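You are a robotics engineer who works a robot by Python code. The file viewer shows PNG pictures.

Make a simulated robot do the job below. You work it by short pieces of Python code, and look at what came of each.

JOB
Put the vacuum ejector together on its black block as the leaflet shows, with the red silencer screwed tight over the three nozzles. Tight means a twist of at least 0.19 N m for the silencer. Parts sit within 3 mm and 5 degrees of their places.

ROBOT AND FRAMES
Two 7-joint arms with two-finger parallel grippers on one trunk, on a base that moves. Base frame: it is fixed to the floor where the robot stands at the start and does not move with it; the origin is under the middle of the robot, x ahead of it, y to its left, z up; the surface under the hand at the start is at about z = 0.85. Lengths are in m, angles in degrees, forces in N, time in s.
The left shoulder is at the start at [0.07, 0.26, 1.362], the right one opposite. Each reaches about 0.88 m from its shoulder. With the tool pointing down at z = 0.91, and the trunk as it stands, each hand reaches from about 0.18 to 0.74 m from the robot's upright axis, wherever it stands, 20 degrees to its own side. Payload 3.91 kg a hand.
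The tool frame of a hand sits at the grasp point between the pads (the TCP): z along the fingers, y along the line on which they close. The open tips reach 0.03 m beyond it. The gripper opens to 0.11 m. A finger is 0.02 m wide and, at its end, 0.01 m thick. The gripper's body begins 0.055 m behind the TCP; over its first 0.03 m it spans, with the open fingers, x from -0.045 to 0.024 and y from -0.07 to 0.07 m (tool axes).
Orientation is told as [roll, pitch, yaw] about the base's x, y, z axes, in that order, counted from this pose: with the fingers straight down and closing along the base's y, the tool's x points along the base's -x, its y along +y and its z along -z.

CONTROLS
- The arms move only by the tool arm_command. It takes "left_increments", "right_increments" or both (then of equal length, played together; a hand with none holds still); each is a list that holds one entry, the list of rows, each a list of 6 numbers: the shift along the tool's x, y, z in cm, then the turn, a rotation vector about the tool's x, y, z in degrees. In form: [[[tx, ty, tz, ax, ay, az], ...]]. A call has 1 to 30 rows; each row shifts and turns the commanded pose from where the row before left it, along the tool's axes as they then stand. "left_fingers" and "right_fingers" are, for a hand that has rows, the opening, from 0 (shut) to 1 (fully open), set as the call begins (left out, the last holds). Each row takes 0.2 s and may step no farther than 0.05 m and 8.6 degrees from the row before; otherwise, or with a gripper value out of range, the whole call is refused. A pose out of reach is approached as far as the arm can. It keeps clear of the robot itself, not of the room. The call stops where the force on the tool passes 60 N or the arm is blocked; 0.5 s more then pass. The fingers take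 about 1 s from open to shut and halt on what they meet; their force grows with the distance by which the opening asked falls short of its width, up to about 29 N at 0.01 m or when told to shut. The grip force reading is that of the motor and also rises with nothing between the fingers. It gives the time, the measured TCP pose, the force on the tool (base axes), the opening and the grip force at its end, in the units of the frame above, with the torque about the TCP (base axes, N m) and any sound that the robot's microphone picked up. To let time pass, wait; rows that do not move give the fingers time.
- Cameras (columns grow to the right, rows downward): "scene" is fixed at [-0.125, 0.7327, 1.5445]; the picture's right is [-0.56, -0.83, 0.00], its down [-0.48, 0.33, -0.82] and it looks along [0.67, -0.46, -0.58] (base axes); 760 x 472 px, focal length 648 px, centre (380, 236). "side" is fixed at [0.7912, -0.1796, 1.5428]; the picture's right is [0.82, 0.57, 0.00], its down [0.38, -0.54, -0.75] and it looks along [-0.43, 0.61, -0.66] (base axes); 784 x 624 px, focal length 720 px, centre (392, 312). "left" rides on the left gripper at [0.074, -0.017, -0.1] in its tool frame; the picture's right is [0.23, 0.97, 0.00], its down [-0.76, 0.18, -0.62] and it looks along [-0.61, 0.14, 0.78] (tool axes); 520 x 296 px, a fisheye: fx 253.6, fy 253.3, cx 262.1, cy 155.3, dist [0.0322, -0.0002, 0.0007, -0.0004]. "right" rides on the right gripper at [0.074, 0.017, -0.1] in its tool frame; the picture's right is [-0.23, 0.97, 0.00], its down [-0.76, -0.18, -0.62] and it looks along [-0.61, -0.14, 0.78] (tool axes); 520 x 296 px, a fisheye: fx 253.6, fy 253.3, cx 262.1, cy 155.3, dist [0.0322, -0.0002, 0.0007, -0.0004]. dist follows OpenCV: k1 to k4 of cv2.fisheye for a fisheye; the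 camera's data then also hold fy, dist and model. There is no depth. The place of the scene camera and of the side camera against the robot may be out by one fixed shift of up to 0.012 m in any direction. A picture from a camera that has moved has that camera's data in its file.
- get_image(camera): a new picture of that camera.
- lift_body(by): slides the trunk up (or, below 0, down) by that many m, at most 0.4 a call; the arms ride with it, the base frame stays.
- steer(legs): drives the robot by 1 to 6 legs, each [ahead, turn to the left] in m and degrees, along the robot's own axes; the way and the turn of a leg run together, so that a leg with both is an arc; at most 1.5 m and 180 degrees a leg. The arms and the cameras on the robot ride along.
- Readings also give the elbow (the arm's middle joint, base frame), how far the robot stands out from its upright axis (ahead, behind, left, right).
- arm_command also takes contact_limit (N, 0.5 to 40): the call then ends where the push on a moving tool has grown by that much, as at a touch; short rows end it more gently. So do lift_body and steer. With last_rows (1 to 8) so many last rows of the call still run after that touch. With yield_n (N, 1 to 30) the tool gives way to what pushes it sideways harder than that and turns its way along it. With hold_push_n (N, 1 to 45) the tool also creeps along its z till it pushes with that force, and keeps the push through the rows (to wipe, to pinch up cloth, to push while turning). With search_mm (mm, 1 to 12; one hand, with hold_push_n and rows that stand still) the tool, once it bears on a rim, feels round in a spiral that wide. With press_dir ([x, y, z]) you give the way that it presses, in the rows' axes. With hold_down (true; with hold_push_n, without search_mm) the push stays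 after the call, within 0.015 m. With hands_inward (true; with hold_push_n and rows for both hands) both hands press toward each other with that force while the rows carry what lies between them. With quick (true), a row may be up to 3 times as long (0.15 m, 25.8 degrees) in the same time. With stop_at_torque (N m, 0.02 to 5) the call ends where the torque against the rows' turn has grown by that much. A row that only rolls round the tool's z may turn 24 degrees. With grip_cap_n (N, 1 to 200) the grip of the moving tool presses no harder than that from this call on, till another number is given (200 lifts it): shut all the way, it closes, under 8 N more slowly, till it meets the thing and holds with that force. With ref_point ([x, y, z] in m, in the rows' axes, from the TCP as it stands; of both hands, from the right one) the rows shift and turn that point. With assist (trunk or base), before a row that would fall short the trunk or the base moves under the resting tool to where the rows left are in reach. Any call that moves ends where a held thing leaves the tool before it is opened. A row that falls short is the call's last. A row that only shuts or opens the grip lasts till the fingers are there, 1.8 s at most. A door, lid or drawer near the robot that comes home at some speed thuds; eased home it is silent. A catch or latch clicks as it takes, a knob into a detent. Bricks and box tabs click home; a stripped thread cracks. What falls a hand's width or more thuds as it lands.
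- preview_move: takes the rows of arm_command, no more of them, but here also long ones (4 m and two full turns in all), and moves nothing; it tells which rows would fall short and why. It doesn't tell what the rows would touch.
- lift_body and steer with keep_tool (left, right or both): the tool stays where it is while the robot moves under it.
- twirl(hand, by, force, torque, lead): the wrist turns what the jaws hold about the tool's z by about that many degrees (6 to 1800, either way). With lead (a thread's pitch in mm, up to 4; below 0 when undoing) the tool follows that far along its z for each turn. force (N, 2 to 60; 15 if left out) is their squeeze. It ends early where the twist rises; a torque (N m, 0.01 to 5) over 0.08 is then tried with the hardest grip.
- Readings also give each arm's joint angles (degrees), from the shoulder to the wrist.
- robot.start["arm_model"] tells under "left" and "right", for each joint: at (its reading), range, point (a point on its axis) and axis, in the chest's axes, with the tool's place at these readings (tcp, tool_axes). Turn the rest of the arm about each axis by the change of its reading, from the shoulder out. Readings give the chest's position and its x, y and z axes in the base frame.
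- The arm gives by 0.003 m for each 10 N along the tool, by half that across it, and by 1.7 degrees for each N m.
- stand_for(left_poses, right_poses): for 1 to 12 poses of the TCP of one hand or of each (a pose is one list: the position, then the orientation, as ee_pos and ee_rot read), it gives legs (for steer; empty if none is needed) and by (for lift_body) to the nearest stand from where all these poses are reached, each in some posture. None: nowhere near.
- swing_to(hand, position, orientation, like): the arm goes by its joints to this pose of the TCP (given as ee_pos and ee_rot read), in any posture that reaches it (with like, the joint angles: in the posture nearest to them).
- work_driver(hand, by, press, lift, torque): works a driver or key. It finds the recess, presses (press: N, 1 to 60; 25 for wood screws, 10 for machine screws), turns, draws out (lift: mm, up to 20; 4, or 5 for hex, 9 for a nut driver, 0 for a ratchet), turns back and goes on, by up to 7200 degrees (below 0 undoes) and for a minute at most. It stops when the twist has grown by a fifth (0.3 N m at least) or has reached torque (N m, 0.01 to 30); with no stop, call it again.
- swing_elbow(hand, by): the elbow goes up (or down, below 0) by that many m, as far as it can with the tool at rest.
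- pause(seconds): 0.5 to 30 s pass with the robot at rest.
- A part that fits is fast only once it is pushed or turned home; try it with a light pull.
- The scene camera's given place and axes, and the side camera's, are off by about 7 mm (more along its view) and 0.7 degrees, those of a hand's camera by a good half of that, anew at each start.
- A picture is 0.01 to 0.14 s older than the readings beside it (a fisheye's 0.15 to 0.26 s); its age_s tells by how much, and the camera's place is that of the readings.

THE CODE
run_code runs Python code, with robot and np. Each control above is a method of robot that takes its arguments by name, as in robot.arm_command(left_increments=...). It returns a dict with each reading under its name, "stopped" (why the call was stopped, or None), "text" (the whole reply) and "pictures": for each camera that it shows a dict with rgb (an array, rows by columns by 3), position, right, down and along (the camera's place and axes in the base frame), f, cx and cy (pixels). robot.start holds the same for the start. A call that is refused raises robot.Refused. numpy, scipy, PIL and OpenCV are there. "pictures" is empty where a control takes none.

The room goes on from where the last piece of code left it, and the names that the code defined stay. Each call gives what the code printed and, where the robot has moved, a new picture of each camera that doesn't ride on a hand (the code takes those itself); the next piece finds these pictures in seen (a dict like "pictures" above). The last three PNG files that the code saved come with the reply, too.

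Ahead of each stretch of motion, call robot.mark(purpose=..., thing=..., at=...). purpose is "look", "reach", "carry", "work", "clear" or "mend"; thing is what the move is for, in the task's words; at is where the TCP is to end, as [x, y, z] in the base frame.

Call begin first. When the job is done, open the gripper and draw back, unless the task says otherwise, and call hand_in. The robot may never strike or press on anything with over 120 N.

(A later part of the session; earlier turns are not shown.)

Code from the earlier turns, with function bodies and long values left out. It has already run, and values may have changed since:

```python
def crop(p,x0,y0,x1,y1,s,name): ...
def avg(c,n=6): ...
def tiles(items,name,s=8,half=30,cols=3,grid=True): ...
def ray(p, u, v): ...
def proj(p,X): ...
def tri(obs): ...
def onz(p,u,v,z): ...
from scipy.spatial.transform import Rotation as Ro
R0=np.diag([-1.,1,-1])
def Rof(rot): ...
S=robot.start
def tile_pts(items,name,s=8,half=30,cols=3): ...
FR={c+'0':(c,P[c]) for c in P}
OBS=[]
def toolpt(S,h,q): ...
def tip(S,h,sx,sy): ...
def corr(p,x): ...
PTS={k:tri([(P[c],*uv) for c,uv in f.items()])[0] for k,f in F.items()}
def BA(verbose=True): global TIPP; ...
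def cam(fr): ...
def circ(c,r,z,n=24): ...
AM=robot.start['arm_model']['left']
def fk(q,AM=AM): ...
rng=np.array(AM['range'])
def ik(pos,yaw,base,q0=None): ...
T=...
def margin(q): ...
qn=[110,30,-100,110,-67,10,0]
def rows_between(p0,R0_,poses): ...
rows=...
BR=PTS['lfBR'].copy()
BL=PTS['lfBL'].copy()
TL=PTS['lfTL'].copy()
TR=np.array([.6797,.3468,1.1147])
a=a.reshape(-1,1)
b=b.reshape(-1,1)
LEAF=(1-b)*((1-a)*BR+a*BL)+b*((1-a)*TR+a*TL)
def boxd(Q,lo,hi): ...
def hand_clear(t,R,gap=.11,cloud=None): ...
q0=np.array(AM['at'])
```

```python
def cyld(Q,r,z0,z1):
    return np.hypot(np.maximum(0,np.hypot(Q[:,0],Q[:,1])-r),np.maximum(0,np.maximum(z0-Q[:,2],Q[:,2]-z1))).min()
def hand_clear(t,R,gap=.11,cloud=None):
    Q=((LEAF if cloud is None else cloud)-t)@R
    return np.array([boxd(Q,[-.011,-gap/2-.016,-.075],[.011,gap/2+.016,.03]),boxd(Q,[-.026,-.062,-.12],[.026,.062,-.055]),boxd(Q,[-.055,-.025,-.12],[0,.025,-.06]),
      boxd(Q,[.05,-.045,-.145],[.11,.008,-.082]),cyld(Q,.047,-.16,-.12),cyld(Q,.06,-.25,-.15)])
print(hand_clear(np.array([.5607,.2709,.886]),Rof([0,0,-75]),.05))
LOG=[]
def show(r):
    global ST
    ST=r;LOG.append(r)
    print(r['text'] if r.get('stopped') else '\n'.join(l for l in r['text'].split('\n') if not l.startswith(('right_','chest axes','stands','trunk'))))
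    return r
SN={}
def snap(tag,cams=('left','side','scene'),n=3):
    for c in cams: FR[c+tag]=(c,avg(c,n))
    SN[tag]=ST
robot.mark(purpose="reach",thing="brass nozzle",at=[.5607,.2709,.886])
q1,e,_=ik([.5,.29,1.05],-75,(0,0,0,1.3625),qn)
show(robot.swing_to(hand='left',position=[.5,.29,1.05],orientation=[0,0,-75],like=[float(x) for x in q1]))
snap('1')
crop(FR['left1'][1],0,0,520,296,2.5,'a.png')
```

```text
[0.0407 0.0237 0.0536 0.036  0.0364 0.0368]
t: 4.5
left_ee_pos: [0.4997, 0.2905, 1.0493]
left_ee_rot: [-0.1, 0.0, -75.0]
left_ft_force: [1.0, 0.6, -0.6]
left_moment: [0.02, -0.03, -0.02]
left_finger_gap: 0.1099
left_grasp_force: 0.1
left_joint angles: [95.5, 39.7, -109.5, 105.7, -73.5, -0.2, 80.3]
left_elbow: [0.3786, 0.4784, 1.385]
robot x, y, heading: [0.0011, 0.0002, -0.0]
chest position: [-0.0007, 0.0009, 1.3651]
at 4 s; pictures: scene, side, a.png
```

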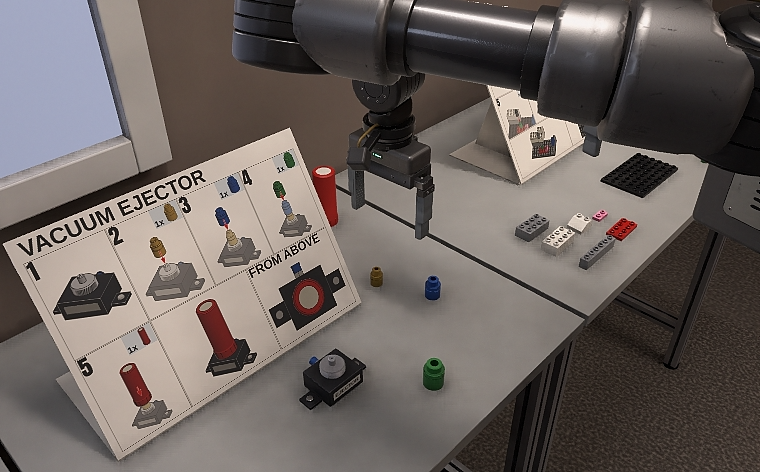

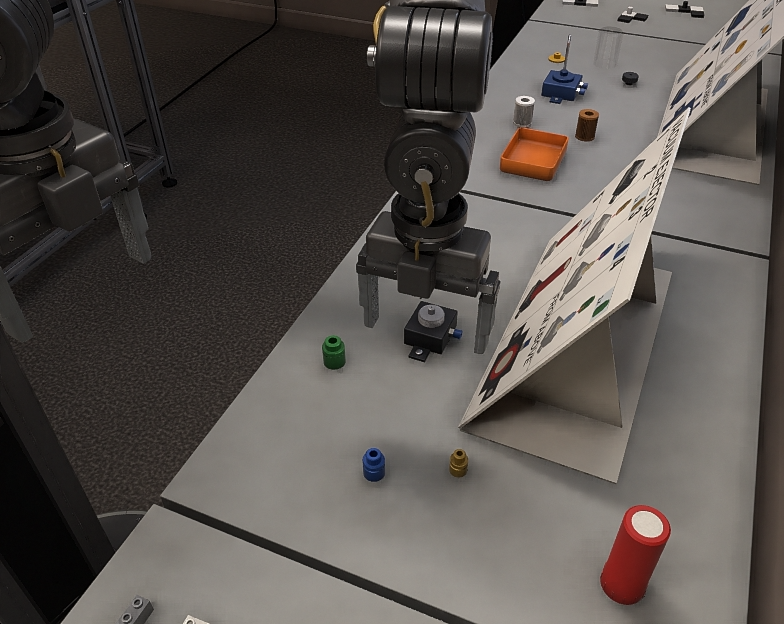

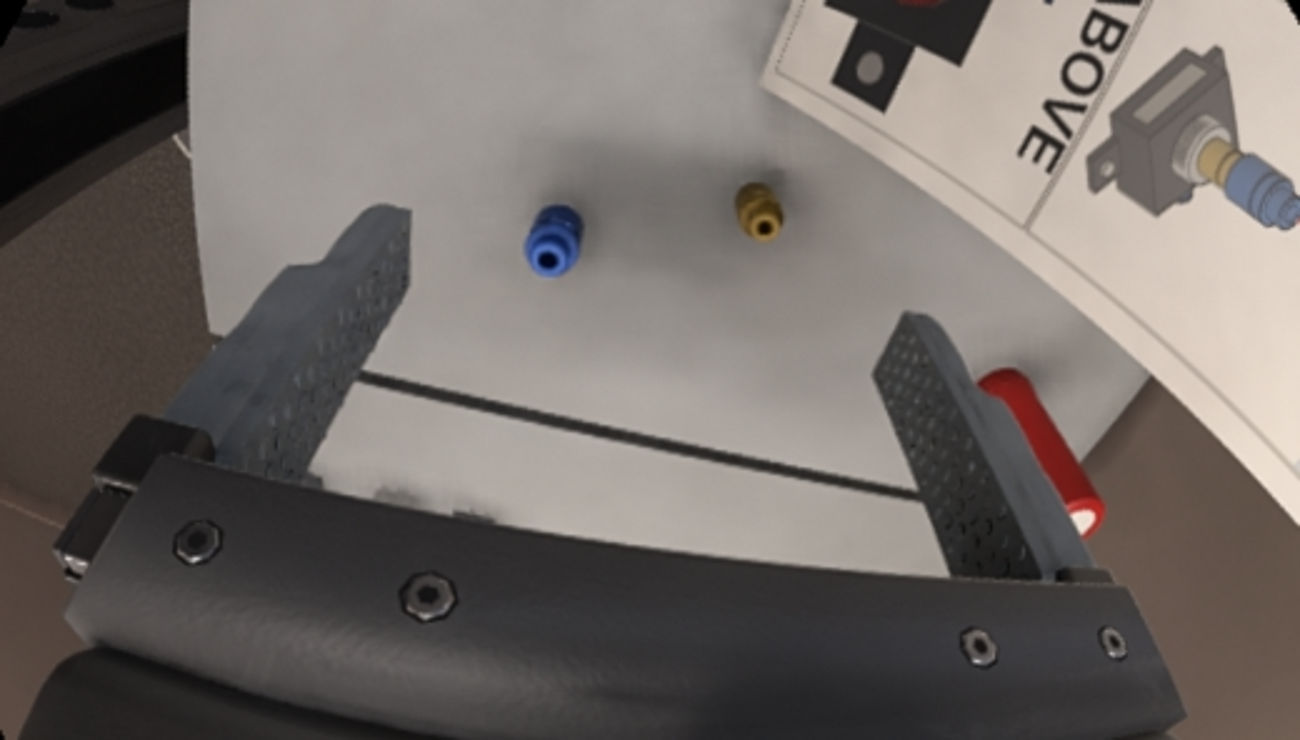

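```python
def tipsuv(fr,S_,sy,h='left'):
    w,L,g=TIPP
    return proj(cam(fr),np.array([toolpt(S_,h,[sx*w,sy*(S_[h+'_finger_gap']/2+g),L]) for sx in (1,-1)]))
items=[]
for k in ('brass','blue','lfBR'):
    uv=proj(cam('left1'),PTS[k]);items.append((FR['left1'][1],*uv,[uv]));print(k,uv)
for fr,sy in [('left1',1),('left1',-1),('side1',1),('side1',-1),('scene1',1),('scene1',-1)]:
    uv=tipsuv(fr,ST,sy);items.append((FR[fr][1],*uv.mean(0),uv));print(fr,sy,uv.ravel())
uv=proj(cam('scene1'),PTS['sil']);items.append((FR['scene1'][1],*uv,[uv]));print(uv)
uv=proj(cam('scene1'),TR);items.append((FR['scene1'][1],*uv,[uv]));print(uv)
tile_pts(items,'a.png',s=9,half=20,cols=4)
crop(FR['scene1'][1],90,120,340,320,5,'b.png')
```

```text
brass [304.2825  92.8787]
blue [217.9897 106.094 ]
lfBR [302.5994  34.8238]
left1 1 [362.9157 124.3269 349.7981 149.7454]
left1 -1 [167.0236  83.3233 165.9539 114.2531]
side1 1 [479.8138 340.4579 475.1421 352.7266]
side1 -1 [379.4652 317.1169 373.2073 328.518 ]
scene1 1 [355.2348 210.5886 363.7788 205.2123]
scene1 -1 [414.3771 238.8717 422.7112 232.7862]
[323.5036 171.2018]
[289.6096 126.6123]
at 4 s; pictures: a.png, b.png
```

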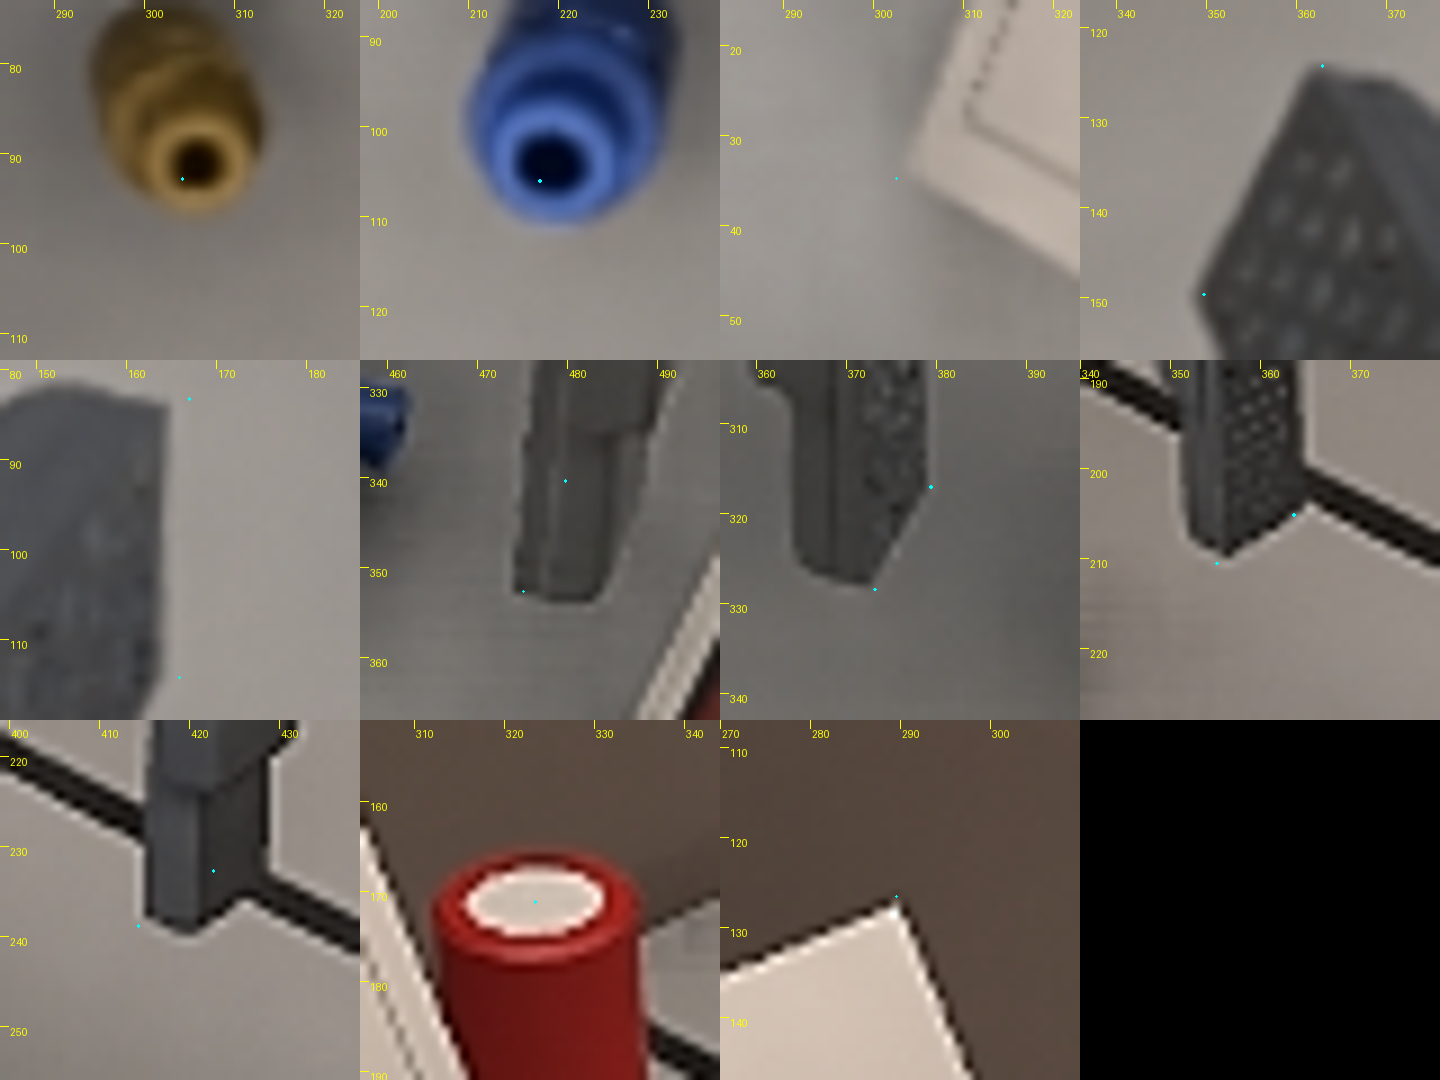

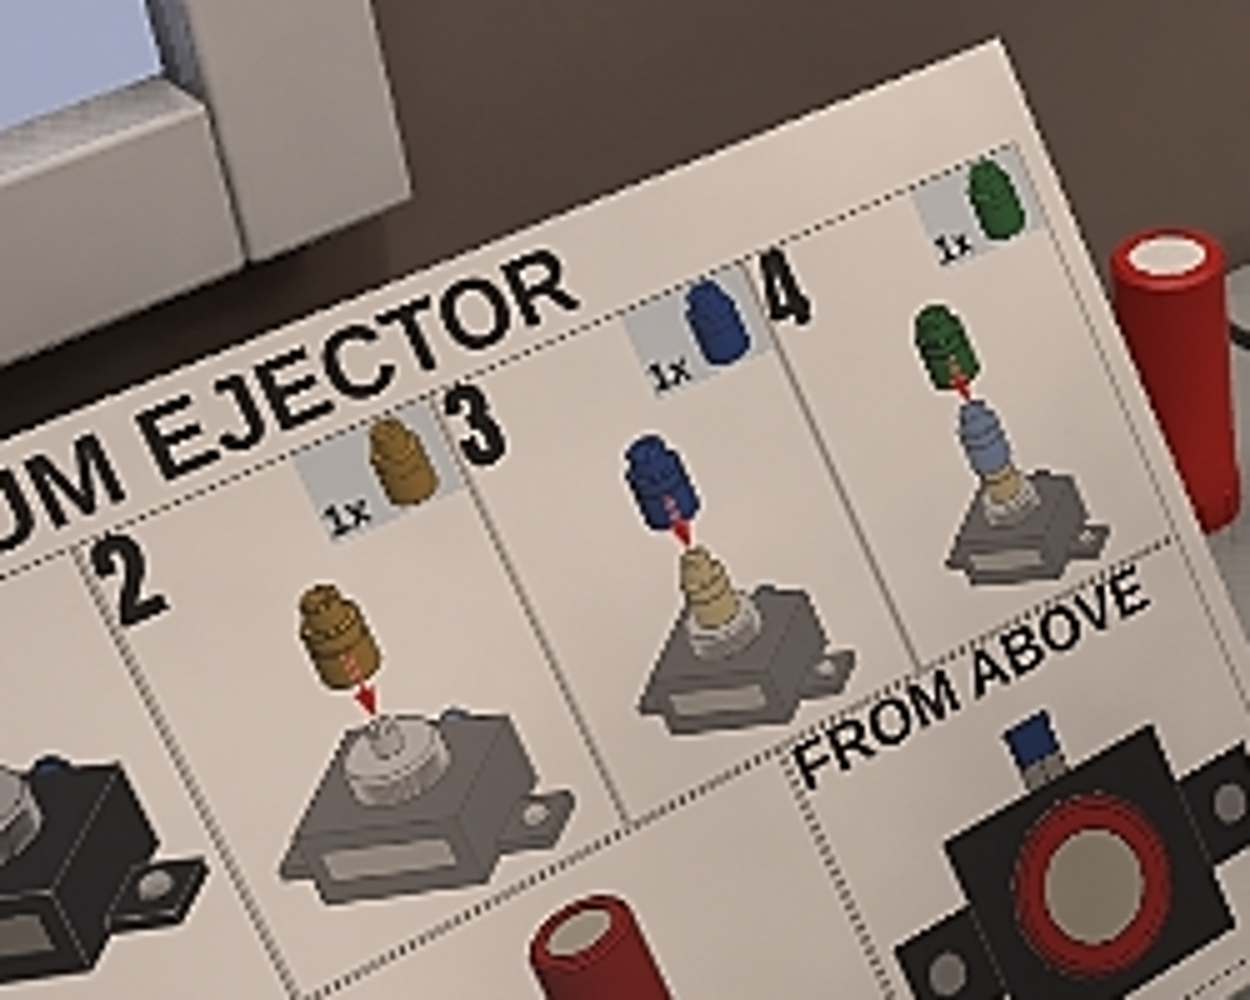

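```python
SN['0']=S
for tag in '01':
    p=FR['left'+tag][1];s=SN[tag];R=Rof(s['left_ee_rot'])
    print(R.T@(p['position']-s['left_ee_pos']),R.T@p['right'],R.T@p['along'],s['left_ee_pos'],s['left_ee_rot'])
    print(tipsuv('left'+tag,s,1).ravel(),tipsuv('left'+tag,s,-1).ravel())
r=robot.get_image(camera='left');print(r['text'],r.keys())
def hole(fr,uv,rad):
    a=FR[fr][1]['rgb'].sum(2);u,v=uv
    for _ in range(5):
        x0,y0=int(u-rad-2),int(v-rad-2);x0=max(x0,0);y0=max(y0,0)
        sub=a[y0:int(v+rad+3),x0:int(u+rad+3)]
        Y,X=np.mgrid[:sub.shape[0],:sub.shape[1]];X=X+x0+.5;Y=Y+y0+.5
        m=np.hypot(X-u,Y-v)<rad
        lo,hi=sub[m].min(),np.percentile(sub[m],85)
        w=np.clip((lo+.6*(hi-lo)-sub)/(.4*(hi-lo)),0,1)*m
        u,v=(w*X).sum()/w.sum(),(w*Y).sum()/w.sum()
    return u,v
for k,uv,rad in [('brass',(305.8,91.2),5),('blue',(219.2,104.3),6)]:
    h=hole('left1',uv,rad);print(k,h);OBS.append(('left1',k,*h,.35))
OBS.append(('left1','lfBR',303.7,34.3,1))
for fr,sx,sy,u,v in [('side1',-1,1,474.1,352.8),('side1',1,-1,379.1,317),('side1',-1,-1,372.6,328.2),('scene1',1,1,356.4,210),('scene1',-1,1,365,204),('scene1',1,-1,415.2,238),
   ('left1',1,1,362.2,124.3),('left1',-1,1,348.8,150),('left1',1,-1,164.7,84),('left1',-1,-1,163.8,114.3)]:
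    OBS.append((fr,tip(ST,'left',sx,sy),u,v,.7))
OBS+= [('scene1','lfTR',289.7,127.5,1),('side0','lfTR',628.7,299,1)]
BA()
```

```text
[ 0.074  -0.0162 -0.0997] [ 0.2263  0.974  -0.0002] [-0.6089  0.1416  0.7804] [0.3901, 0.4983, 1.1941] [0.0, 0.1, 0.1]
[361.8547 124.6434 348.7456 150.1578] [164.6876  84.0778 163.9385 114.9832]
[ 0.0733 -0.0176 -0.1007] [ 0.2292  0.9733 -0.0023] [-0.6055  0.1445  0.7826] [0.4997, 0.2905, 1.0493] [-0.1, 0.0, -75.0]
[362.9157 124.3269 349.7981 149.7454] [167.0236  83.3233 165.9539 114.2531]
taken dict_keys(['stopped', 'text', 'taken', 'pictures'])
brass (np.float64(305.9417712569386), np.float64(91.3168320555185))
blue (np.float64(219.24972987574282), np.float64(104.21832793084819))
cost 34.493808738991255 129 54 tip [0.0095 0.0294 0.0008]
scene [  4.3525  -1.2292 -18.3624] [-0.5022 -0.329   0.4038]
side [-5.5265 -3.5597 -2.2789] [-0.3675  0.0767  0.422 ]
left [-1.8843 -1.637  11.6989] [-0.1614  0.1257  0.1334]
right [-2.717   0.4469 -2.4014] [-0.3817  0.2784  0.6094]
blue [0.4838 0.2143 0.8857] [0.4 0.4 1.1]
brass [0.5624 0.2726 0.8815] [0.4 0.4 1.1]
green [0.3355 0.3293 0.8901] [0.6 0.6 1.1]
lfBL [0.4566 0.7343 0.8583] [1.7 1.4 2.2]
lfBR [0.5326 0.3236 0.8542] [0.9 0.9 1.8]
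lfTL [0.605  0.7604 1.1158] [1.4 1.5 1.6]
lfTR [0.6796 0.3496 1.1147] [1.1 1.5 1.5]
sil [0.7713 0.2469 0.9599] [0.7 0.9 1.4]
spigot [0.4138 0.4461 0.9012] [0.5 0.5 1.2]
at 4 s; pictures: none, as the robot has not moved
```

```python
def camA(p):
    A=np.stack([p['right'],p['down'],p['along']],1);U,_,Vt=np.linalg.svd(A);return U@Vt
for fr,t,yaw in [('left0',[.39,.499,1.194],0),('left1',[.5,.29,1.05],-75),('right0',[.3123,.048,1.188],0)]:
    p=FR[fr][1];R=Rof([0,0,yaw]);print(fr,R.T@(p['position']-t));print(R.T@camA(p))
for i in range(3):
    p=robot.get_image(camera='left')['pictures']['left'];print(p['position'],p['along'])
```

```text
left0 [ 0.0737 -0.017  -0.0999]
[[ 0.228  -0.761  -0.6073]
 [ 0.9737  0.1778  0.1427]
 [-0.0006 -0.6239  0.7815]]
left1 [ 0.0739 -0.0176 -0.1   ]
[[ 0.2293 -0.7621 -0.6055]
 [ 0.9734  0.1791  0.1431]
 [-0.0006 -0.6221  0.7829]]
right0 [ 0.0734  0.016  -0.1006]
[[-0.2281 -0.7618 -0.6063]
 [ 0.9736 -0.1786 -0.1419]
 [-0.0002 -0.6227  0.7825]]
[0.4639 0.3568 1.15  ] [ 0.295  -0.5478 -0.7829]
[0.4639 0.3568 1.15  ] [ 0.295  -0.5478 -0.7829]
[0.4639 0.3568 1.15  ] [ 0.295  -0.5478 -0.7829]
at 4 s; pictures: none, as the robot has not moved
```

```python
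MP=np.array([.0737,-.0172,-.1]);_r=np.array([.228,.9737,0]);_a=np.array([-.6065,.142,.7823])
MA=camA({'right':_r,'down':np.cross(_a,_r),'along':_a})
def pose_of(p):
    R=camA(p)@MA.T
    return p['position']-R@MP,R
def now():
    return pose_of(robot.get_image(camera='left')['pictures']['left'])
def eul(R): return Ro.from_matrix(R@R0.T).as_euler('xyz',degrees=True)
from scipy.interpolate import BSpline
from scipy.spatial.transform import Slerp
CMD=[np.array([.5,.29,1.05]),Rof([0,0,-75])]
def plan(ctrl,R1=None,vmax=.04,n=None,start=None,turn=(0,.8)):
    p0,Ra=CMD if start is None else start
    R1=Ra if R1 is None else R1
    C=np.vstack([p0]+[np.array(c,float) for c in ctrl]);k=min(2,len(C)-1)
    kn=np.concatenate([[0]*k,np.linspace(0,1,len(C)-k+1),[1]*k])
    X=BSpline(kn,C,k)(np.linspace(0,1,600));L=np.concatenate([[0],np.cumsum(np.linalg.norm(np.diff(X,axis=0),axis=1))])
    ang=np.degrees(Ro.from_matrix(Ra.T@R1).magnitude())
    if n is None: n=int(np.ceil(max(L[-1]/vmax*1.5,ang/(turn[1]-turn[0])/8*1.5,3)))
    t=np.arange(1,n+1)/n;s=3*t**2-2*t**3
    pos=np.stack([np.interp(s*L[-1],L,X[:,i]) for i in range(3)],1)
    Rs=Slerp([0,1],Ro.from_matrix([Ra,R1]))(np.clip((s-turn[0])/(turn[1]-turn[0]),0,1)).as_matrix()
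    return list(zip(pos,Rs))
def check(path,gap=.05):
    print(len(path),'rows; leaflet clearance',min(hand_clear(p,R,gap).min() for p,R in path).round(3),robot.preview_move(left_increments=[rows_between(*CMD,path)])['text'])
def run(path,fingers=None,still=0,**kw):
    rows=rows_between(*CMD,path)+[[0.]*6]*still
    if fingers is not None: kw['left_fingers']=fingers
    r=robot.arm_command(left_increments=[rows],**kw)
    if path: CMD[0],CMD[1]=path[-1][0].copy(),path[-1][1].copy()
    show(r);t,R=now();print('cam pose',t,eul(R),'cmd',CMD[0])
    return r
B=np.array([.5624,.2726,.886])
path=plan([[B[0],B[1]-.005,1.0],[B[0],B[1],.94],B],vmax=.035)
check(path)
run(path,fingers=.42)
snap('2')
crop(FR['left2'][1],0,0,520,296,2.5,'a.png')
```

```text
9 rows; leaflet clearance 0.022 every row is in reach
t: 6.7
left_ee_pos: [0.5603, 0.2699, 0.8864]
left_ee_rot: [-0.2, -0.1, -75.1]
left_ft_force: [-0.8, 0.1, -0.4]
left_moment: [0.04, 0.01, 0.01]
left_finger_gap: 0.0457
left_grasp_force: 0.1
left_joint angles: [78.9, 25.7, -116.9, 72.7, -57.0, -0.6, 64.3]
left_elbow: [0.413, 0.4004, 1.2822]
left joints allow a turn about the tool's z of: [250.0, -120.0]
robot x, y, heading: [0.0011, 0.0002, -0.0]
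chest position: [0.0003, 0.0005, 1.362]
cam pose [0.561  0.2697 0.8856] [ -0.2118  -0.0977 -74.9964] cmd [0.5624 0.2726 0.886 ]
at 7 s; pictures: scene, side, a.png
```

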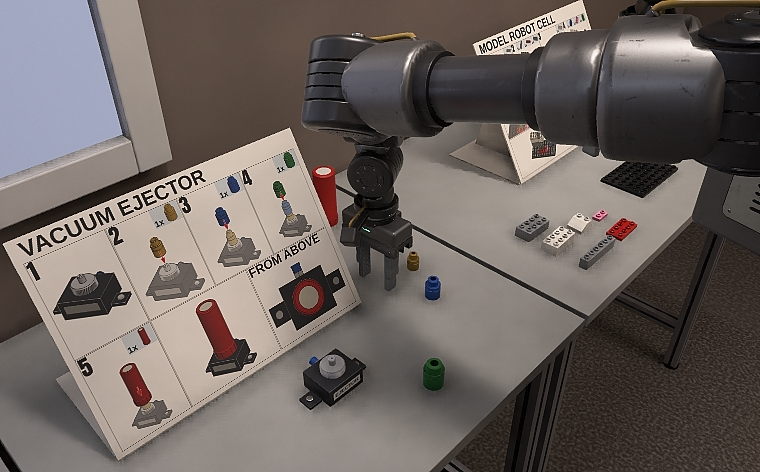

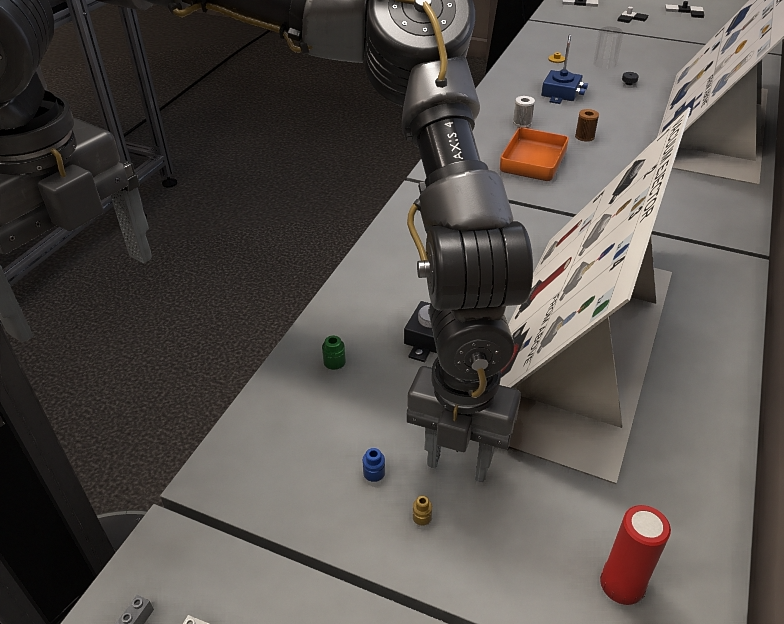

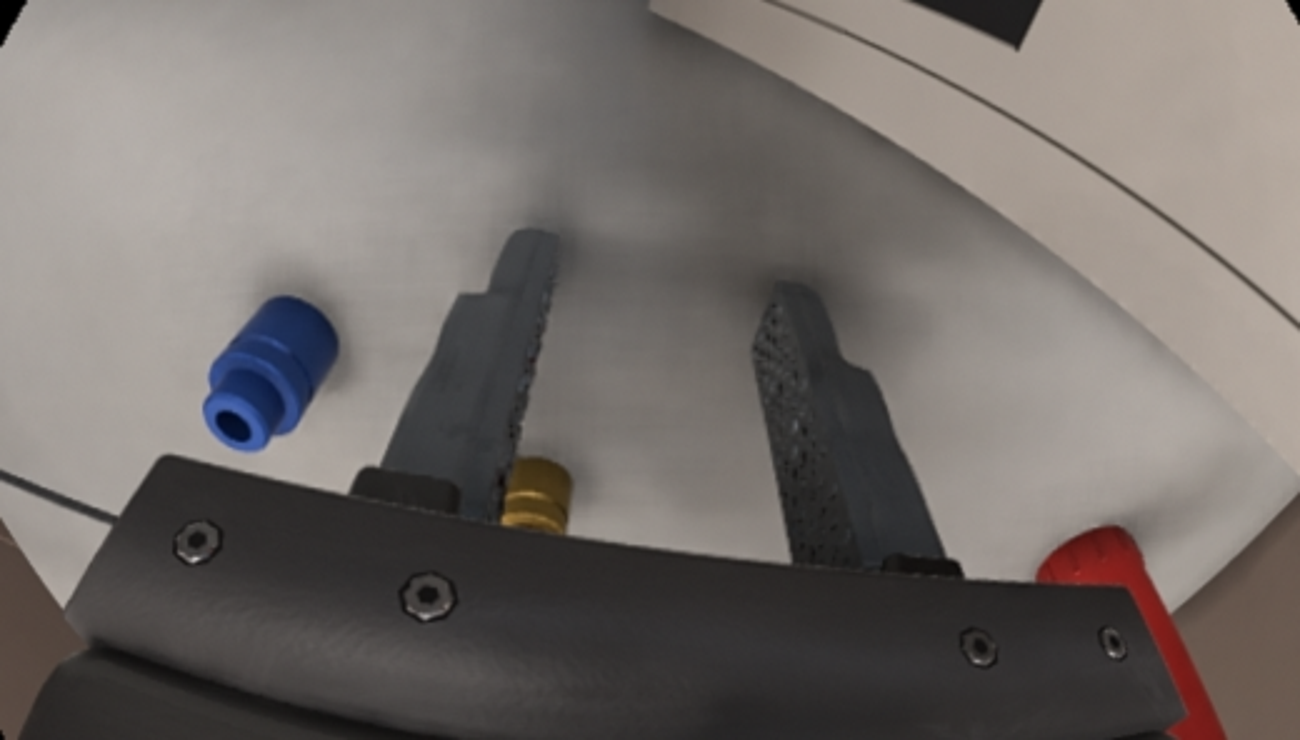

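```python
h1=hole('side2',(423,500.5),4.5);h2=hole('scene2',(413.5,253.5),2.8)
print(h1,h2)
OBS+=[('side2','brass2',*h1,.35),('scene2','brass2',*h2,.35)]
h=hole('left2',(93,171),9);print(h,proj(cam('left2'),PTS['blue']))
OBS.append(('left2','blue',*h,.6))
print('blue',hole('side2',(373.4,453.6),5.5),hole('side0',(373.4,453.6),5.5),'green',hole('side2',(332.6,340.6),5.5),hole('side0',(332.6,340.6),5.5))
BA()
def fixS(tag):
    t,R=pose_of(FR['left'+tag][1]);s=dict(SN[tag]);s['left_ee_pos']=t;s['left_ee_rot']=eul(R);return s
s2=fixS('2')
items=[]
for fr,k in [('side2','brass2'),('scene2','brass2'),('left2','blue'),('left2','lfBR')]:
    uv=proj(cam(fr),PTS[k]);items.append((FR[fr][1],*uv,[uv]))
for fr,sy in [('left2',1),('left2',-1),('side2',1),('side2',-1),('scene2',1),('scene2',-1)]:
    uv=tipsuv(fr,s2,sy);items.append((FR[fr][1],*uv.mean(0),uv));print(fr,sy,uv.ravel())
tile_pts(items,'a.png',s=9,half=20,cols=4)
print(LOG[-1]['text'])
```

```text
(np.float64(422.6041437784618), np.float64(500.82253988488105)) (np.float64(413.20872983310613), np.float64(252.97965112431675))
(np.float64(93.3642358361306), np.float64(170.5074826820361)) [ 95.2038 170.1038]
blue (np.float64(373.47524819801447), np.float64(453.9499524003809)) (np.float64(373.4866826605303), np.float64(453.93996181057065)) green (np.float64(332.78974444075675), np.float64(340.7585236701566)) (np.float64(332.7860687620862), np.float64(340.71235033659434))
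cost 36.07866729270807 135 57 tip [0.0095 0.0293 0.0006]
scene [  3.1817  -1.0909 -17.8367] [-0.485  -0.251   0.4145]
side [-5.7368 -2.9641 -1.4149] [-0.3104  0.0855  0.4266]
left [-1.6628 -1.5685 12.1778] [-0.1281  0.0554  0.1194]
right [-2.8749  0.5028 -2.0816] [-0.3604  0.3336  0.632 ]
blue [0.4835 0.2144 0.8863] [0.3 0.4 1. ]
brass [0.5621 0.2725 0.882 ] [0.4 0.4 1.1]
brass2 [0.5611 0.1965 0.8816] [0.5 0.6 1.2]
green [0.3355 0.3294 0.8906] [0.6 0.6 1.1]
lfBL [0.4564 0.7339 0.859 ] [1.7 1.4 2.2]
lfBR [0.5323 0.3235 0.8548] [0.9 0.9 1.8]
lfTL [0.6048 0.76   1.116 ] [1.4 1.5 1.6]
lfTR [0.6793 0.3494 1.1148] [1.1 1.5 1.5]
sil [0.7707 0.2466 0.9603] [0.7 0.8 1.3]
spigot [0.4137 0.446  0.9017] [0.5 0.4 1.2]
left2 1 [311.7543 112.7316 300.9284 140.6902]
left2 -1 [225.0668  94.566  220.0008 125.1278]
side2 1 [478.1941 467.3621 473.9944 480.3904]
side2 -1 [439.2875 456.2688 434.5226 468.935 ]
scene2 1 [364.186  277.2903 371.5755 271.8567]
scene2 -1 [385.3393 288.8192 392.6728 283.1368]
t: 6.7
left_ee_pos: [0.5603, 0.2699, 0.8864]
left_ee_rot: [-0.2, -0.1, -75.1]
left_ft_force: [-0.8, 0.1, -0.4]
left_moment: [0.04, 0.01, 0.01]
left_finger_gap: 0.0457
left_grasp_force: 0.1
left_joint angles: [78.9, 25.7, -116.9, 72.7, -57.0, -0.6, 64.3]
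left_elbow: [0.413, 0.4004, 1.2822]
right_ee_pos: [0.3122, 0.0484, 1.1868]
right_ee_rot: [0.0, 0.1, 0.0]
right_ft_force: [0.6, 0.8, -0.3]
right_moment: [-0.02, 0.0, -0.02]
right_finger_gap: 0.1099
right_grasp_force: 0.1
right_joint angles: [117.2, -10.0, -95.5, 120.3, -67.1, 17.8, -137.3]
right_elbow: [0.3976, -0.1624, 1.5254]
left joints allow a turn about the tool's z of: [250.0, -120.0]
trunk travel left (down, up): [-0.872, 0.068]
robot x, y, heading: [0.0011, 0.0002, -0.0]
stands out: [0.622, 0.284, 0.482, 0.326]
chest position: [0.0003, 0.0005, 1.362]
chest axes: [[1.0, 0.0, -0.0001], [0.0, 1.0, -0.0003], [0.0001, 0.0003, 1.0]]
at 7 s; pictures: a.png
```

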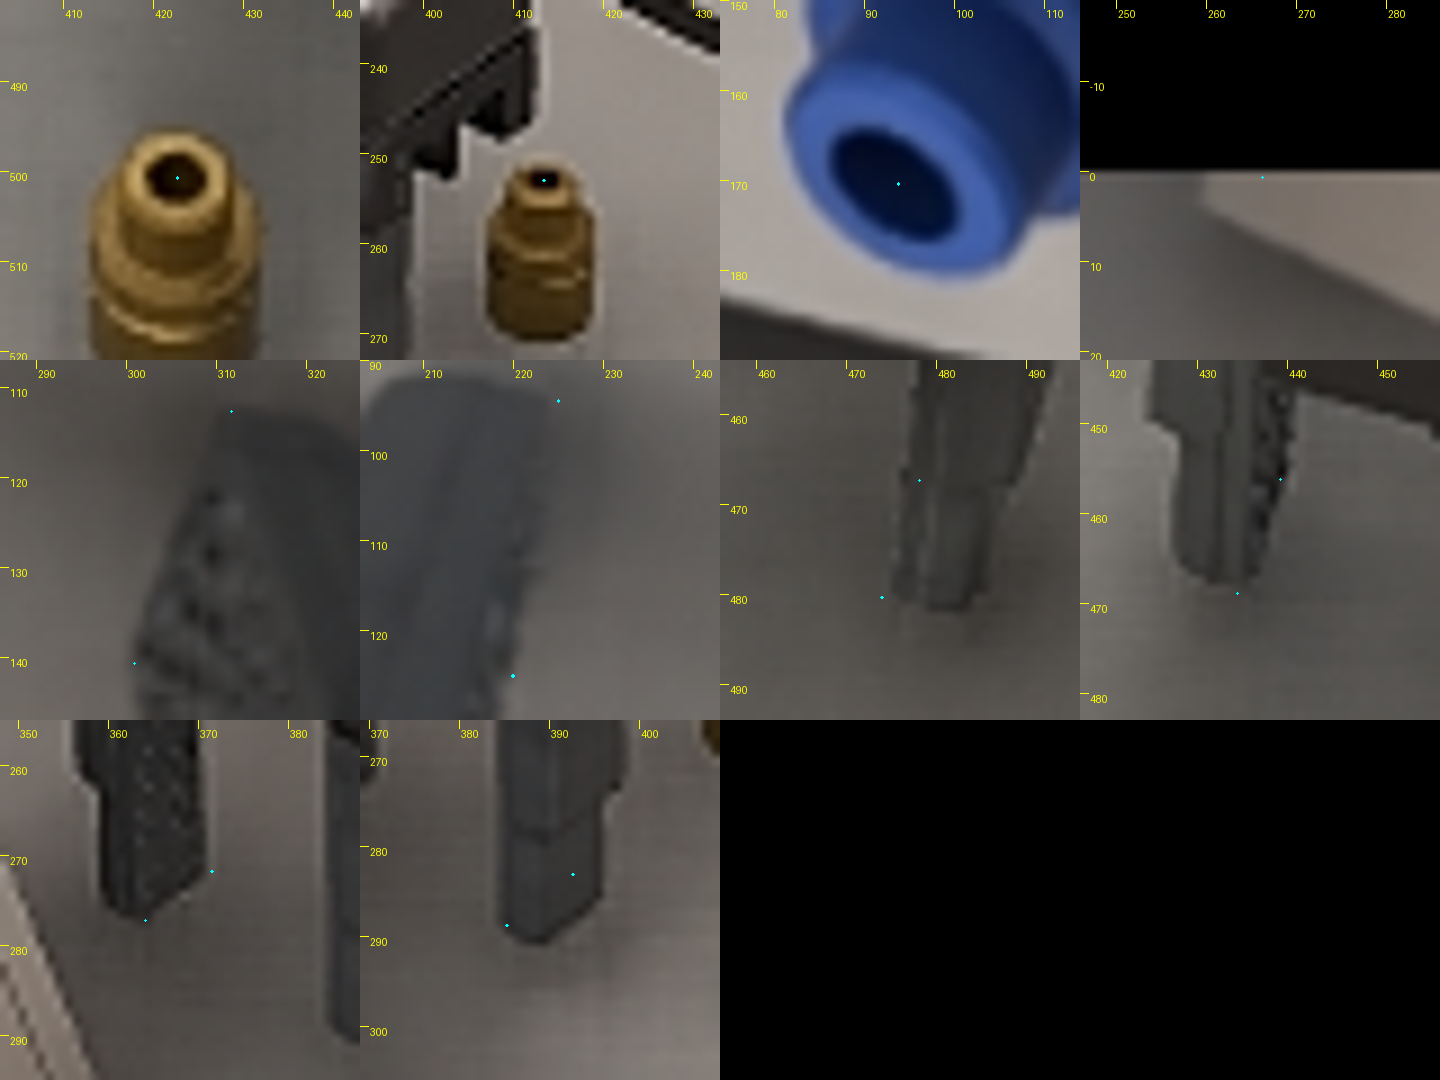

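```python
def sync():
    t,R=now();CMD[0],CMD[1]=t,R
sync()
RY=Rof([0,0,-75])
B=np.array([.5611,.1965,.886])
robot.mark(purpose="reach",thing="brass nozzle",at=[float(x) for x in B])
path=plan([[.558,.26,.925],[.558,.205,.925],B],RY,vmax=.025)
check(path)
run(path)
snap('3')
crop(FR['left3'][1],0,0,520,296,2.5,'a.png')
```

```text
8 rows; leaflet clearance 0.026 every row is in reach
t: 8.9
left_ee_pos: [0.5629, 0.1982, 0.8842]
left_ee_rot: [0.0, -0.1, -75.1]
left_ft_force: [0.0, -0.2, -0.1]
left_moment: [0.0, -0.01, 0.01]
left_finger_gap: 0.0457
left_grasp_force: 0.0
left_joint angles: [78.1, 17.5, -115.6, 70.5, -58.8, -1.5, 70.3]
left_elbow: [0.4298, 0.3487, 1.2743]
left joints allow a turn about the tool's z of: [260.0, -120.0]
robot x, y, heading: [0.0011, 0.0002, -0.0]
chest position: [0.0003, 0.0003, 1.3624]
cam pose [0.5622 0.1986 0.8838] [  0.0381  -0.0048 -74.9986] cmd [0.5611 0.1965 0.886 ]
at 9 s; pictures: scene, side, a.png
```

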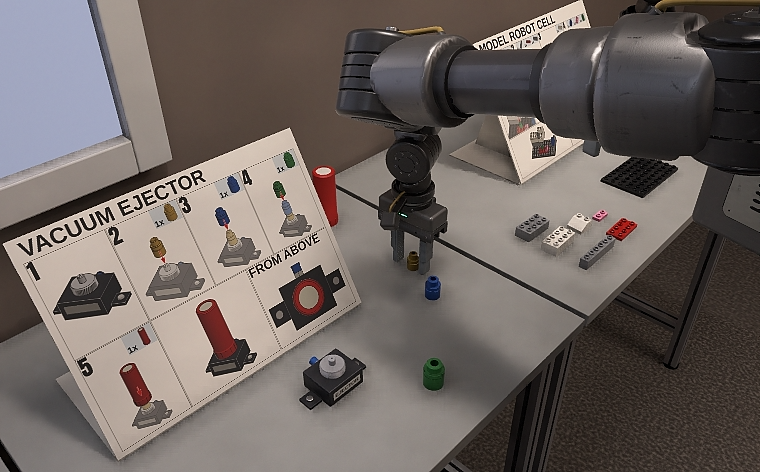

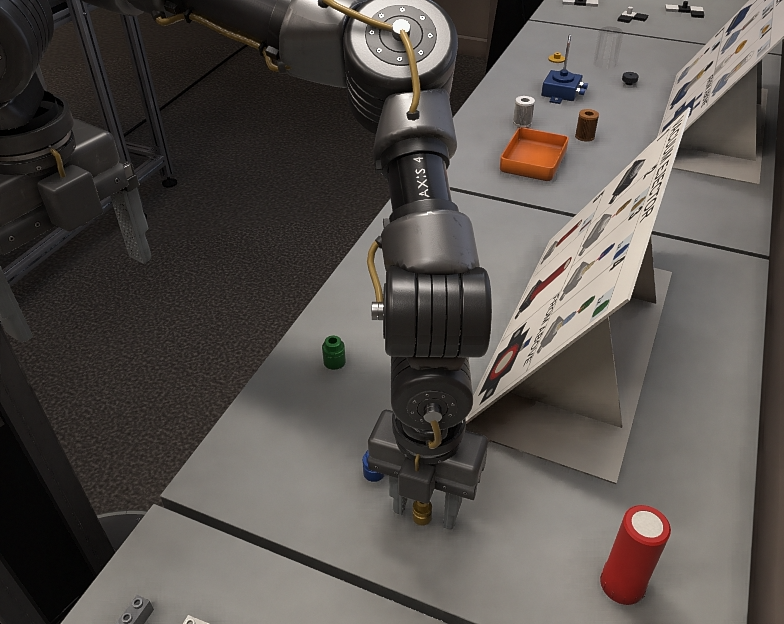

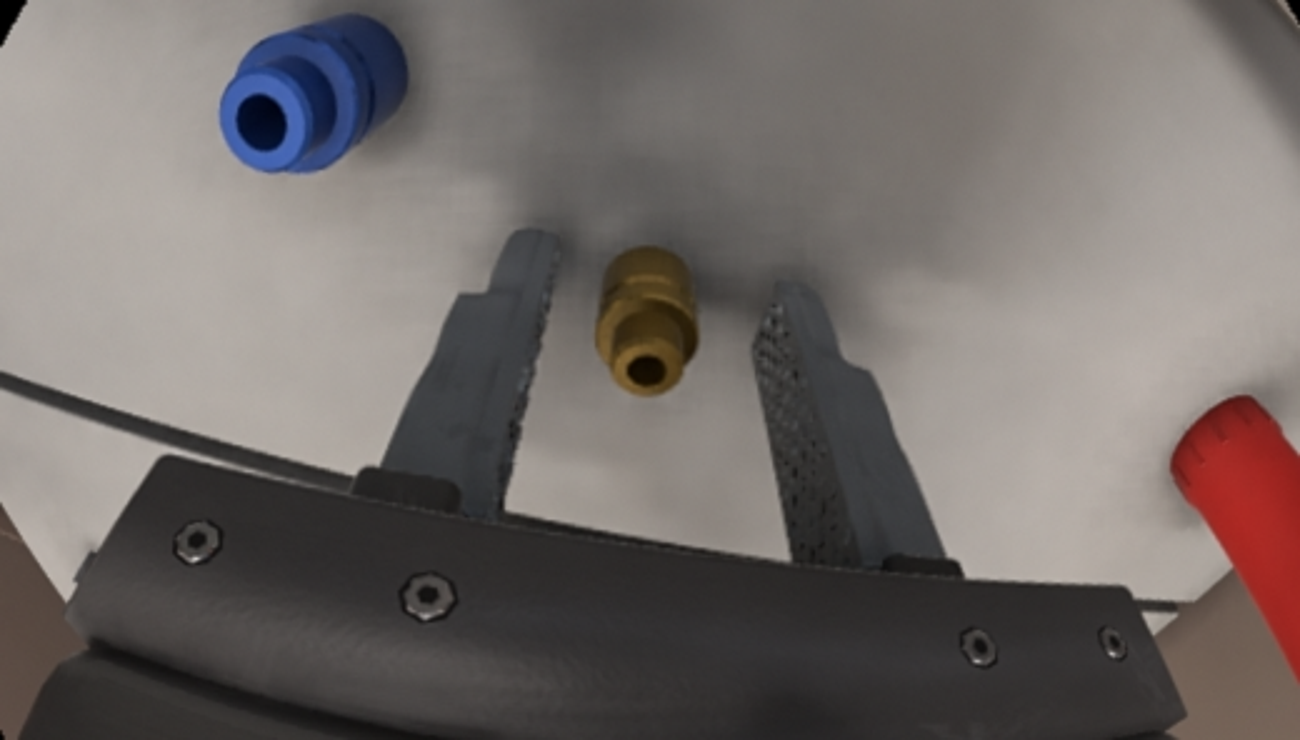

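```python
h=hole('left3',(258.5,148),10);print(h,proj(cam('left3'),PTS['brass2']));OBS.append(('left3','brass2',*h,.6))
h=hole('left3',(105,48.5),14);print(h,proj(cam('left3'),PTS['blue']));OBS.append(('left3','blue',*h,.6))
# use the steadier, camera-derived tool poses for the fingertip sightings
for i,o in enumerate(OBS):
    if isinstance(o[1],tuple):
        tag=o[0][-1]
        if np.allclose(o[1][2],SN[tag]['left_ee_pos']):
            t,R=pose_of(FR['left'+tag][1]);OBS[i]=(o[0],('tip',R,t,o[1][3],o[1][4]),*o[2:])
for fr,sx,sy,u,v in [('left2',1,1,310.8,112.6),('left2',-1,1,300.5,140.8),('left2',1,-1,223.6,94.3),('side2',-1,1,475,480.8),('side2',-1,-1,435.3,467.8),('scene2',1,1,363.7,276.9),('scene2',-1,1,371,271.8)]:
    OBS.append((fr,tip(s2,'left',sx,sy),u,v,.8))
BA()
t,R=now();print(R.T@(PTS['brass2']-t))
def model(fr,c,rings): return proj(cam(fr),np.vstack([circ(c,r,z,36) for r,z in rings]))
X=PTS['brass2'];Y=PTS['blue']
tile_pts([(FR['left3'][1],259,128,model('left3',X,[(.0103,.8515),(.0103,X[2]-.009),(.0067,X[2]-.0005)])),(FR['left3'][1],126,40,model('left3',Y,[(.0125,.8515),(.0125,Y[2]-.010),(.0083,Y[2]-.0005)]))],'a.png',s=8,half=42,cols=2)
```

```text
(np.float64(258.8747073582544), np.float64(148.37372672638952)) [261.6373 151.1706]
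(np.float64(104.68886833697661), np.float64(49.01486463763242)) [103.2542  50.3296]
cost 41.901746224197595 153 57 tip [0.0095 0.0294 0.0007]
scene [  1.1551  -0.863  -18.3286] [-0.4781 -0.1358  0.4283]
side [-6.3515 -2.5683 -1.6095] [-0.2774  0.133   0.5021]
left [-1.2908 -0.9639 11.8098] [-0.0437  0.0708  0.0677]
right [-2.8794  0.5889 -2.3503] [-0.3429  0.3333  0.6369]
blue [0.4838 0.2145 0.8862] [0.3 0.3 0.9]
brass [0.5622 0.2726 0.8819] [0.3 0.3 1. ]
brass2 [0.5604 0.1966 0.881 ] [0.3 0.3 1. ]
green [0.3354 0.3297 0.8905] [0.5 0.6 1. ]
lfBL [0.4568 0.7342 0.8589] [1.6 1.3 2.1]
lfBR [0.5324 0.3236 0.8547] [0.8 0.8 1.7]
lfTL [0.6055 0.7603 1.1158] [1.4 1.4 1.6]
lfTR [0.6795 0.3493 1.1146] [1.  1.5 1.5]
sil [0.7707 0.2462 0.9601] [0.5 0.7 1.2]
spigot [0.4137 0.4463 0.9016] [0.5 0.4 1.1]
[-0.0015 -0.0023  0.0028]
at 9 s; pictures: a.png
```

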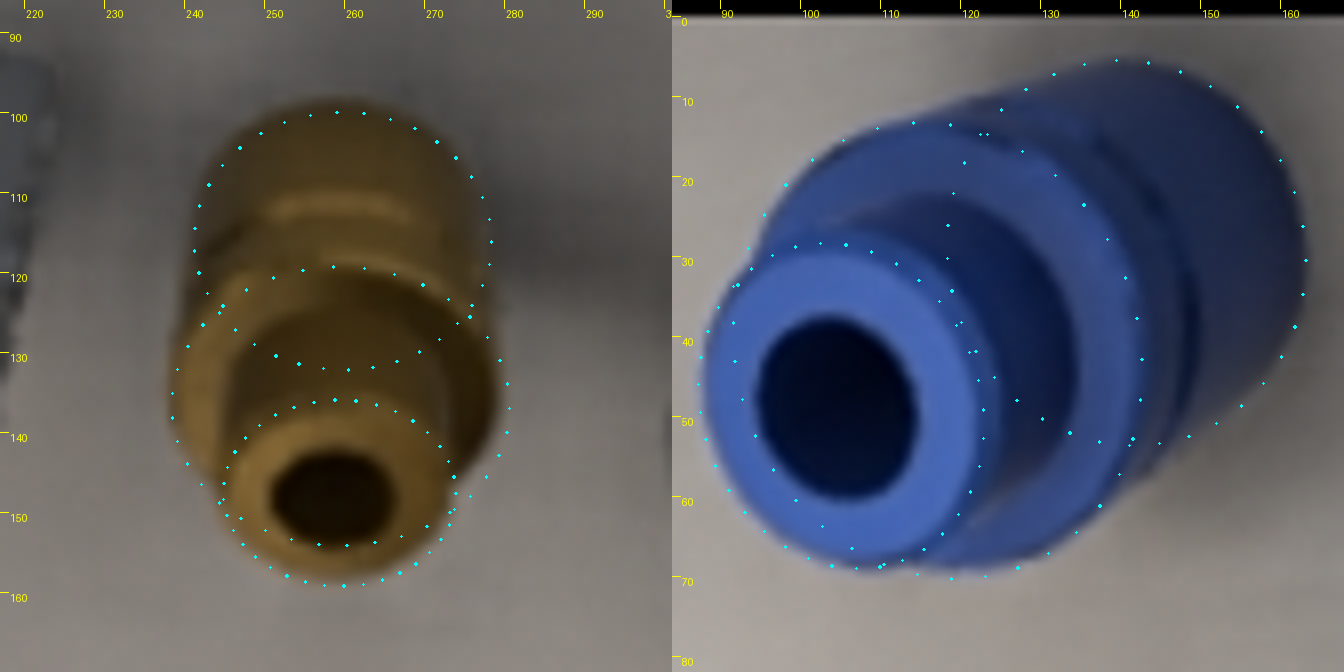

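```python
sync()
p=CMD[0]+CMD[1]@np.array([-.0014,-.0023,-.001])
run([(p,CMD[1])],fingers=0,still=3)
snap('4',('left',))
h=hole('left4',(263,146),10);print(h)
def inhand(fr,h,ztool):
    t,R=pose_of(FR[fr][1]);o,d=ray(cam(fr),*h);o=R.T@(o-t);d=R.T@d
    return o+d*(ztool-o[2])/d[2]
t,R=now();ZB=t[2]-PTS['brass2'][2];print(inhand('left4',h,ZB))
crop(FR['left4'][1],160,50,360,220,5,'a.png')
```

```text
t: 9.7
left_ee_pos: [0.5602, 0.1983, 0.8858]
left_ee_rot: [0.0, -0.1, -75.0]
left_ft_force: [0.6, 1.3, 0.7]
left_mean force: [-0.05, -0.18, 0.38]
left_moment: [0.02, -0.03, -0.01]
left_finger_gap: 0.0196
left_grasp_force: 29.0
left_joint angles: [78.2, 17.7, -115.4, 71.4, -59.1, -1.9, 70.8]
left_elbow: [0.4274, 0.347, 1.2744]
left joints allow a turn about the tool's z of: [260.0, -120.0]
robot x, y, heading: [0.0011, 0.0002, -0.0]
chest position: [0.0004, 0.0004, 1.3624]
cam pose [0.56   0.1972 0.886 ] [  0.0482  -0.0298 -74.9848] cmd [0.5603 0.1966 0.8848]
(np.float64(264.17015518525716), np.float64(147.40716773144766))
[-0.0018  0.0001  0.005 ]
at 10 s; pictures: scene, side, a.png
```

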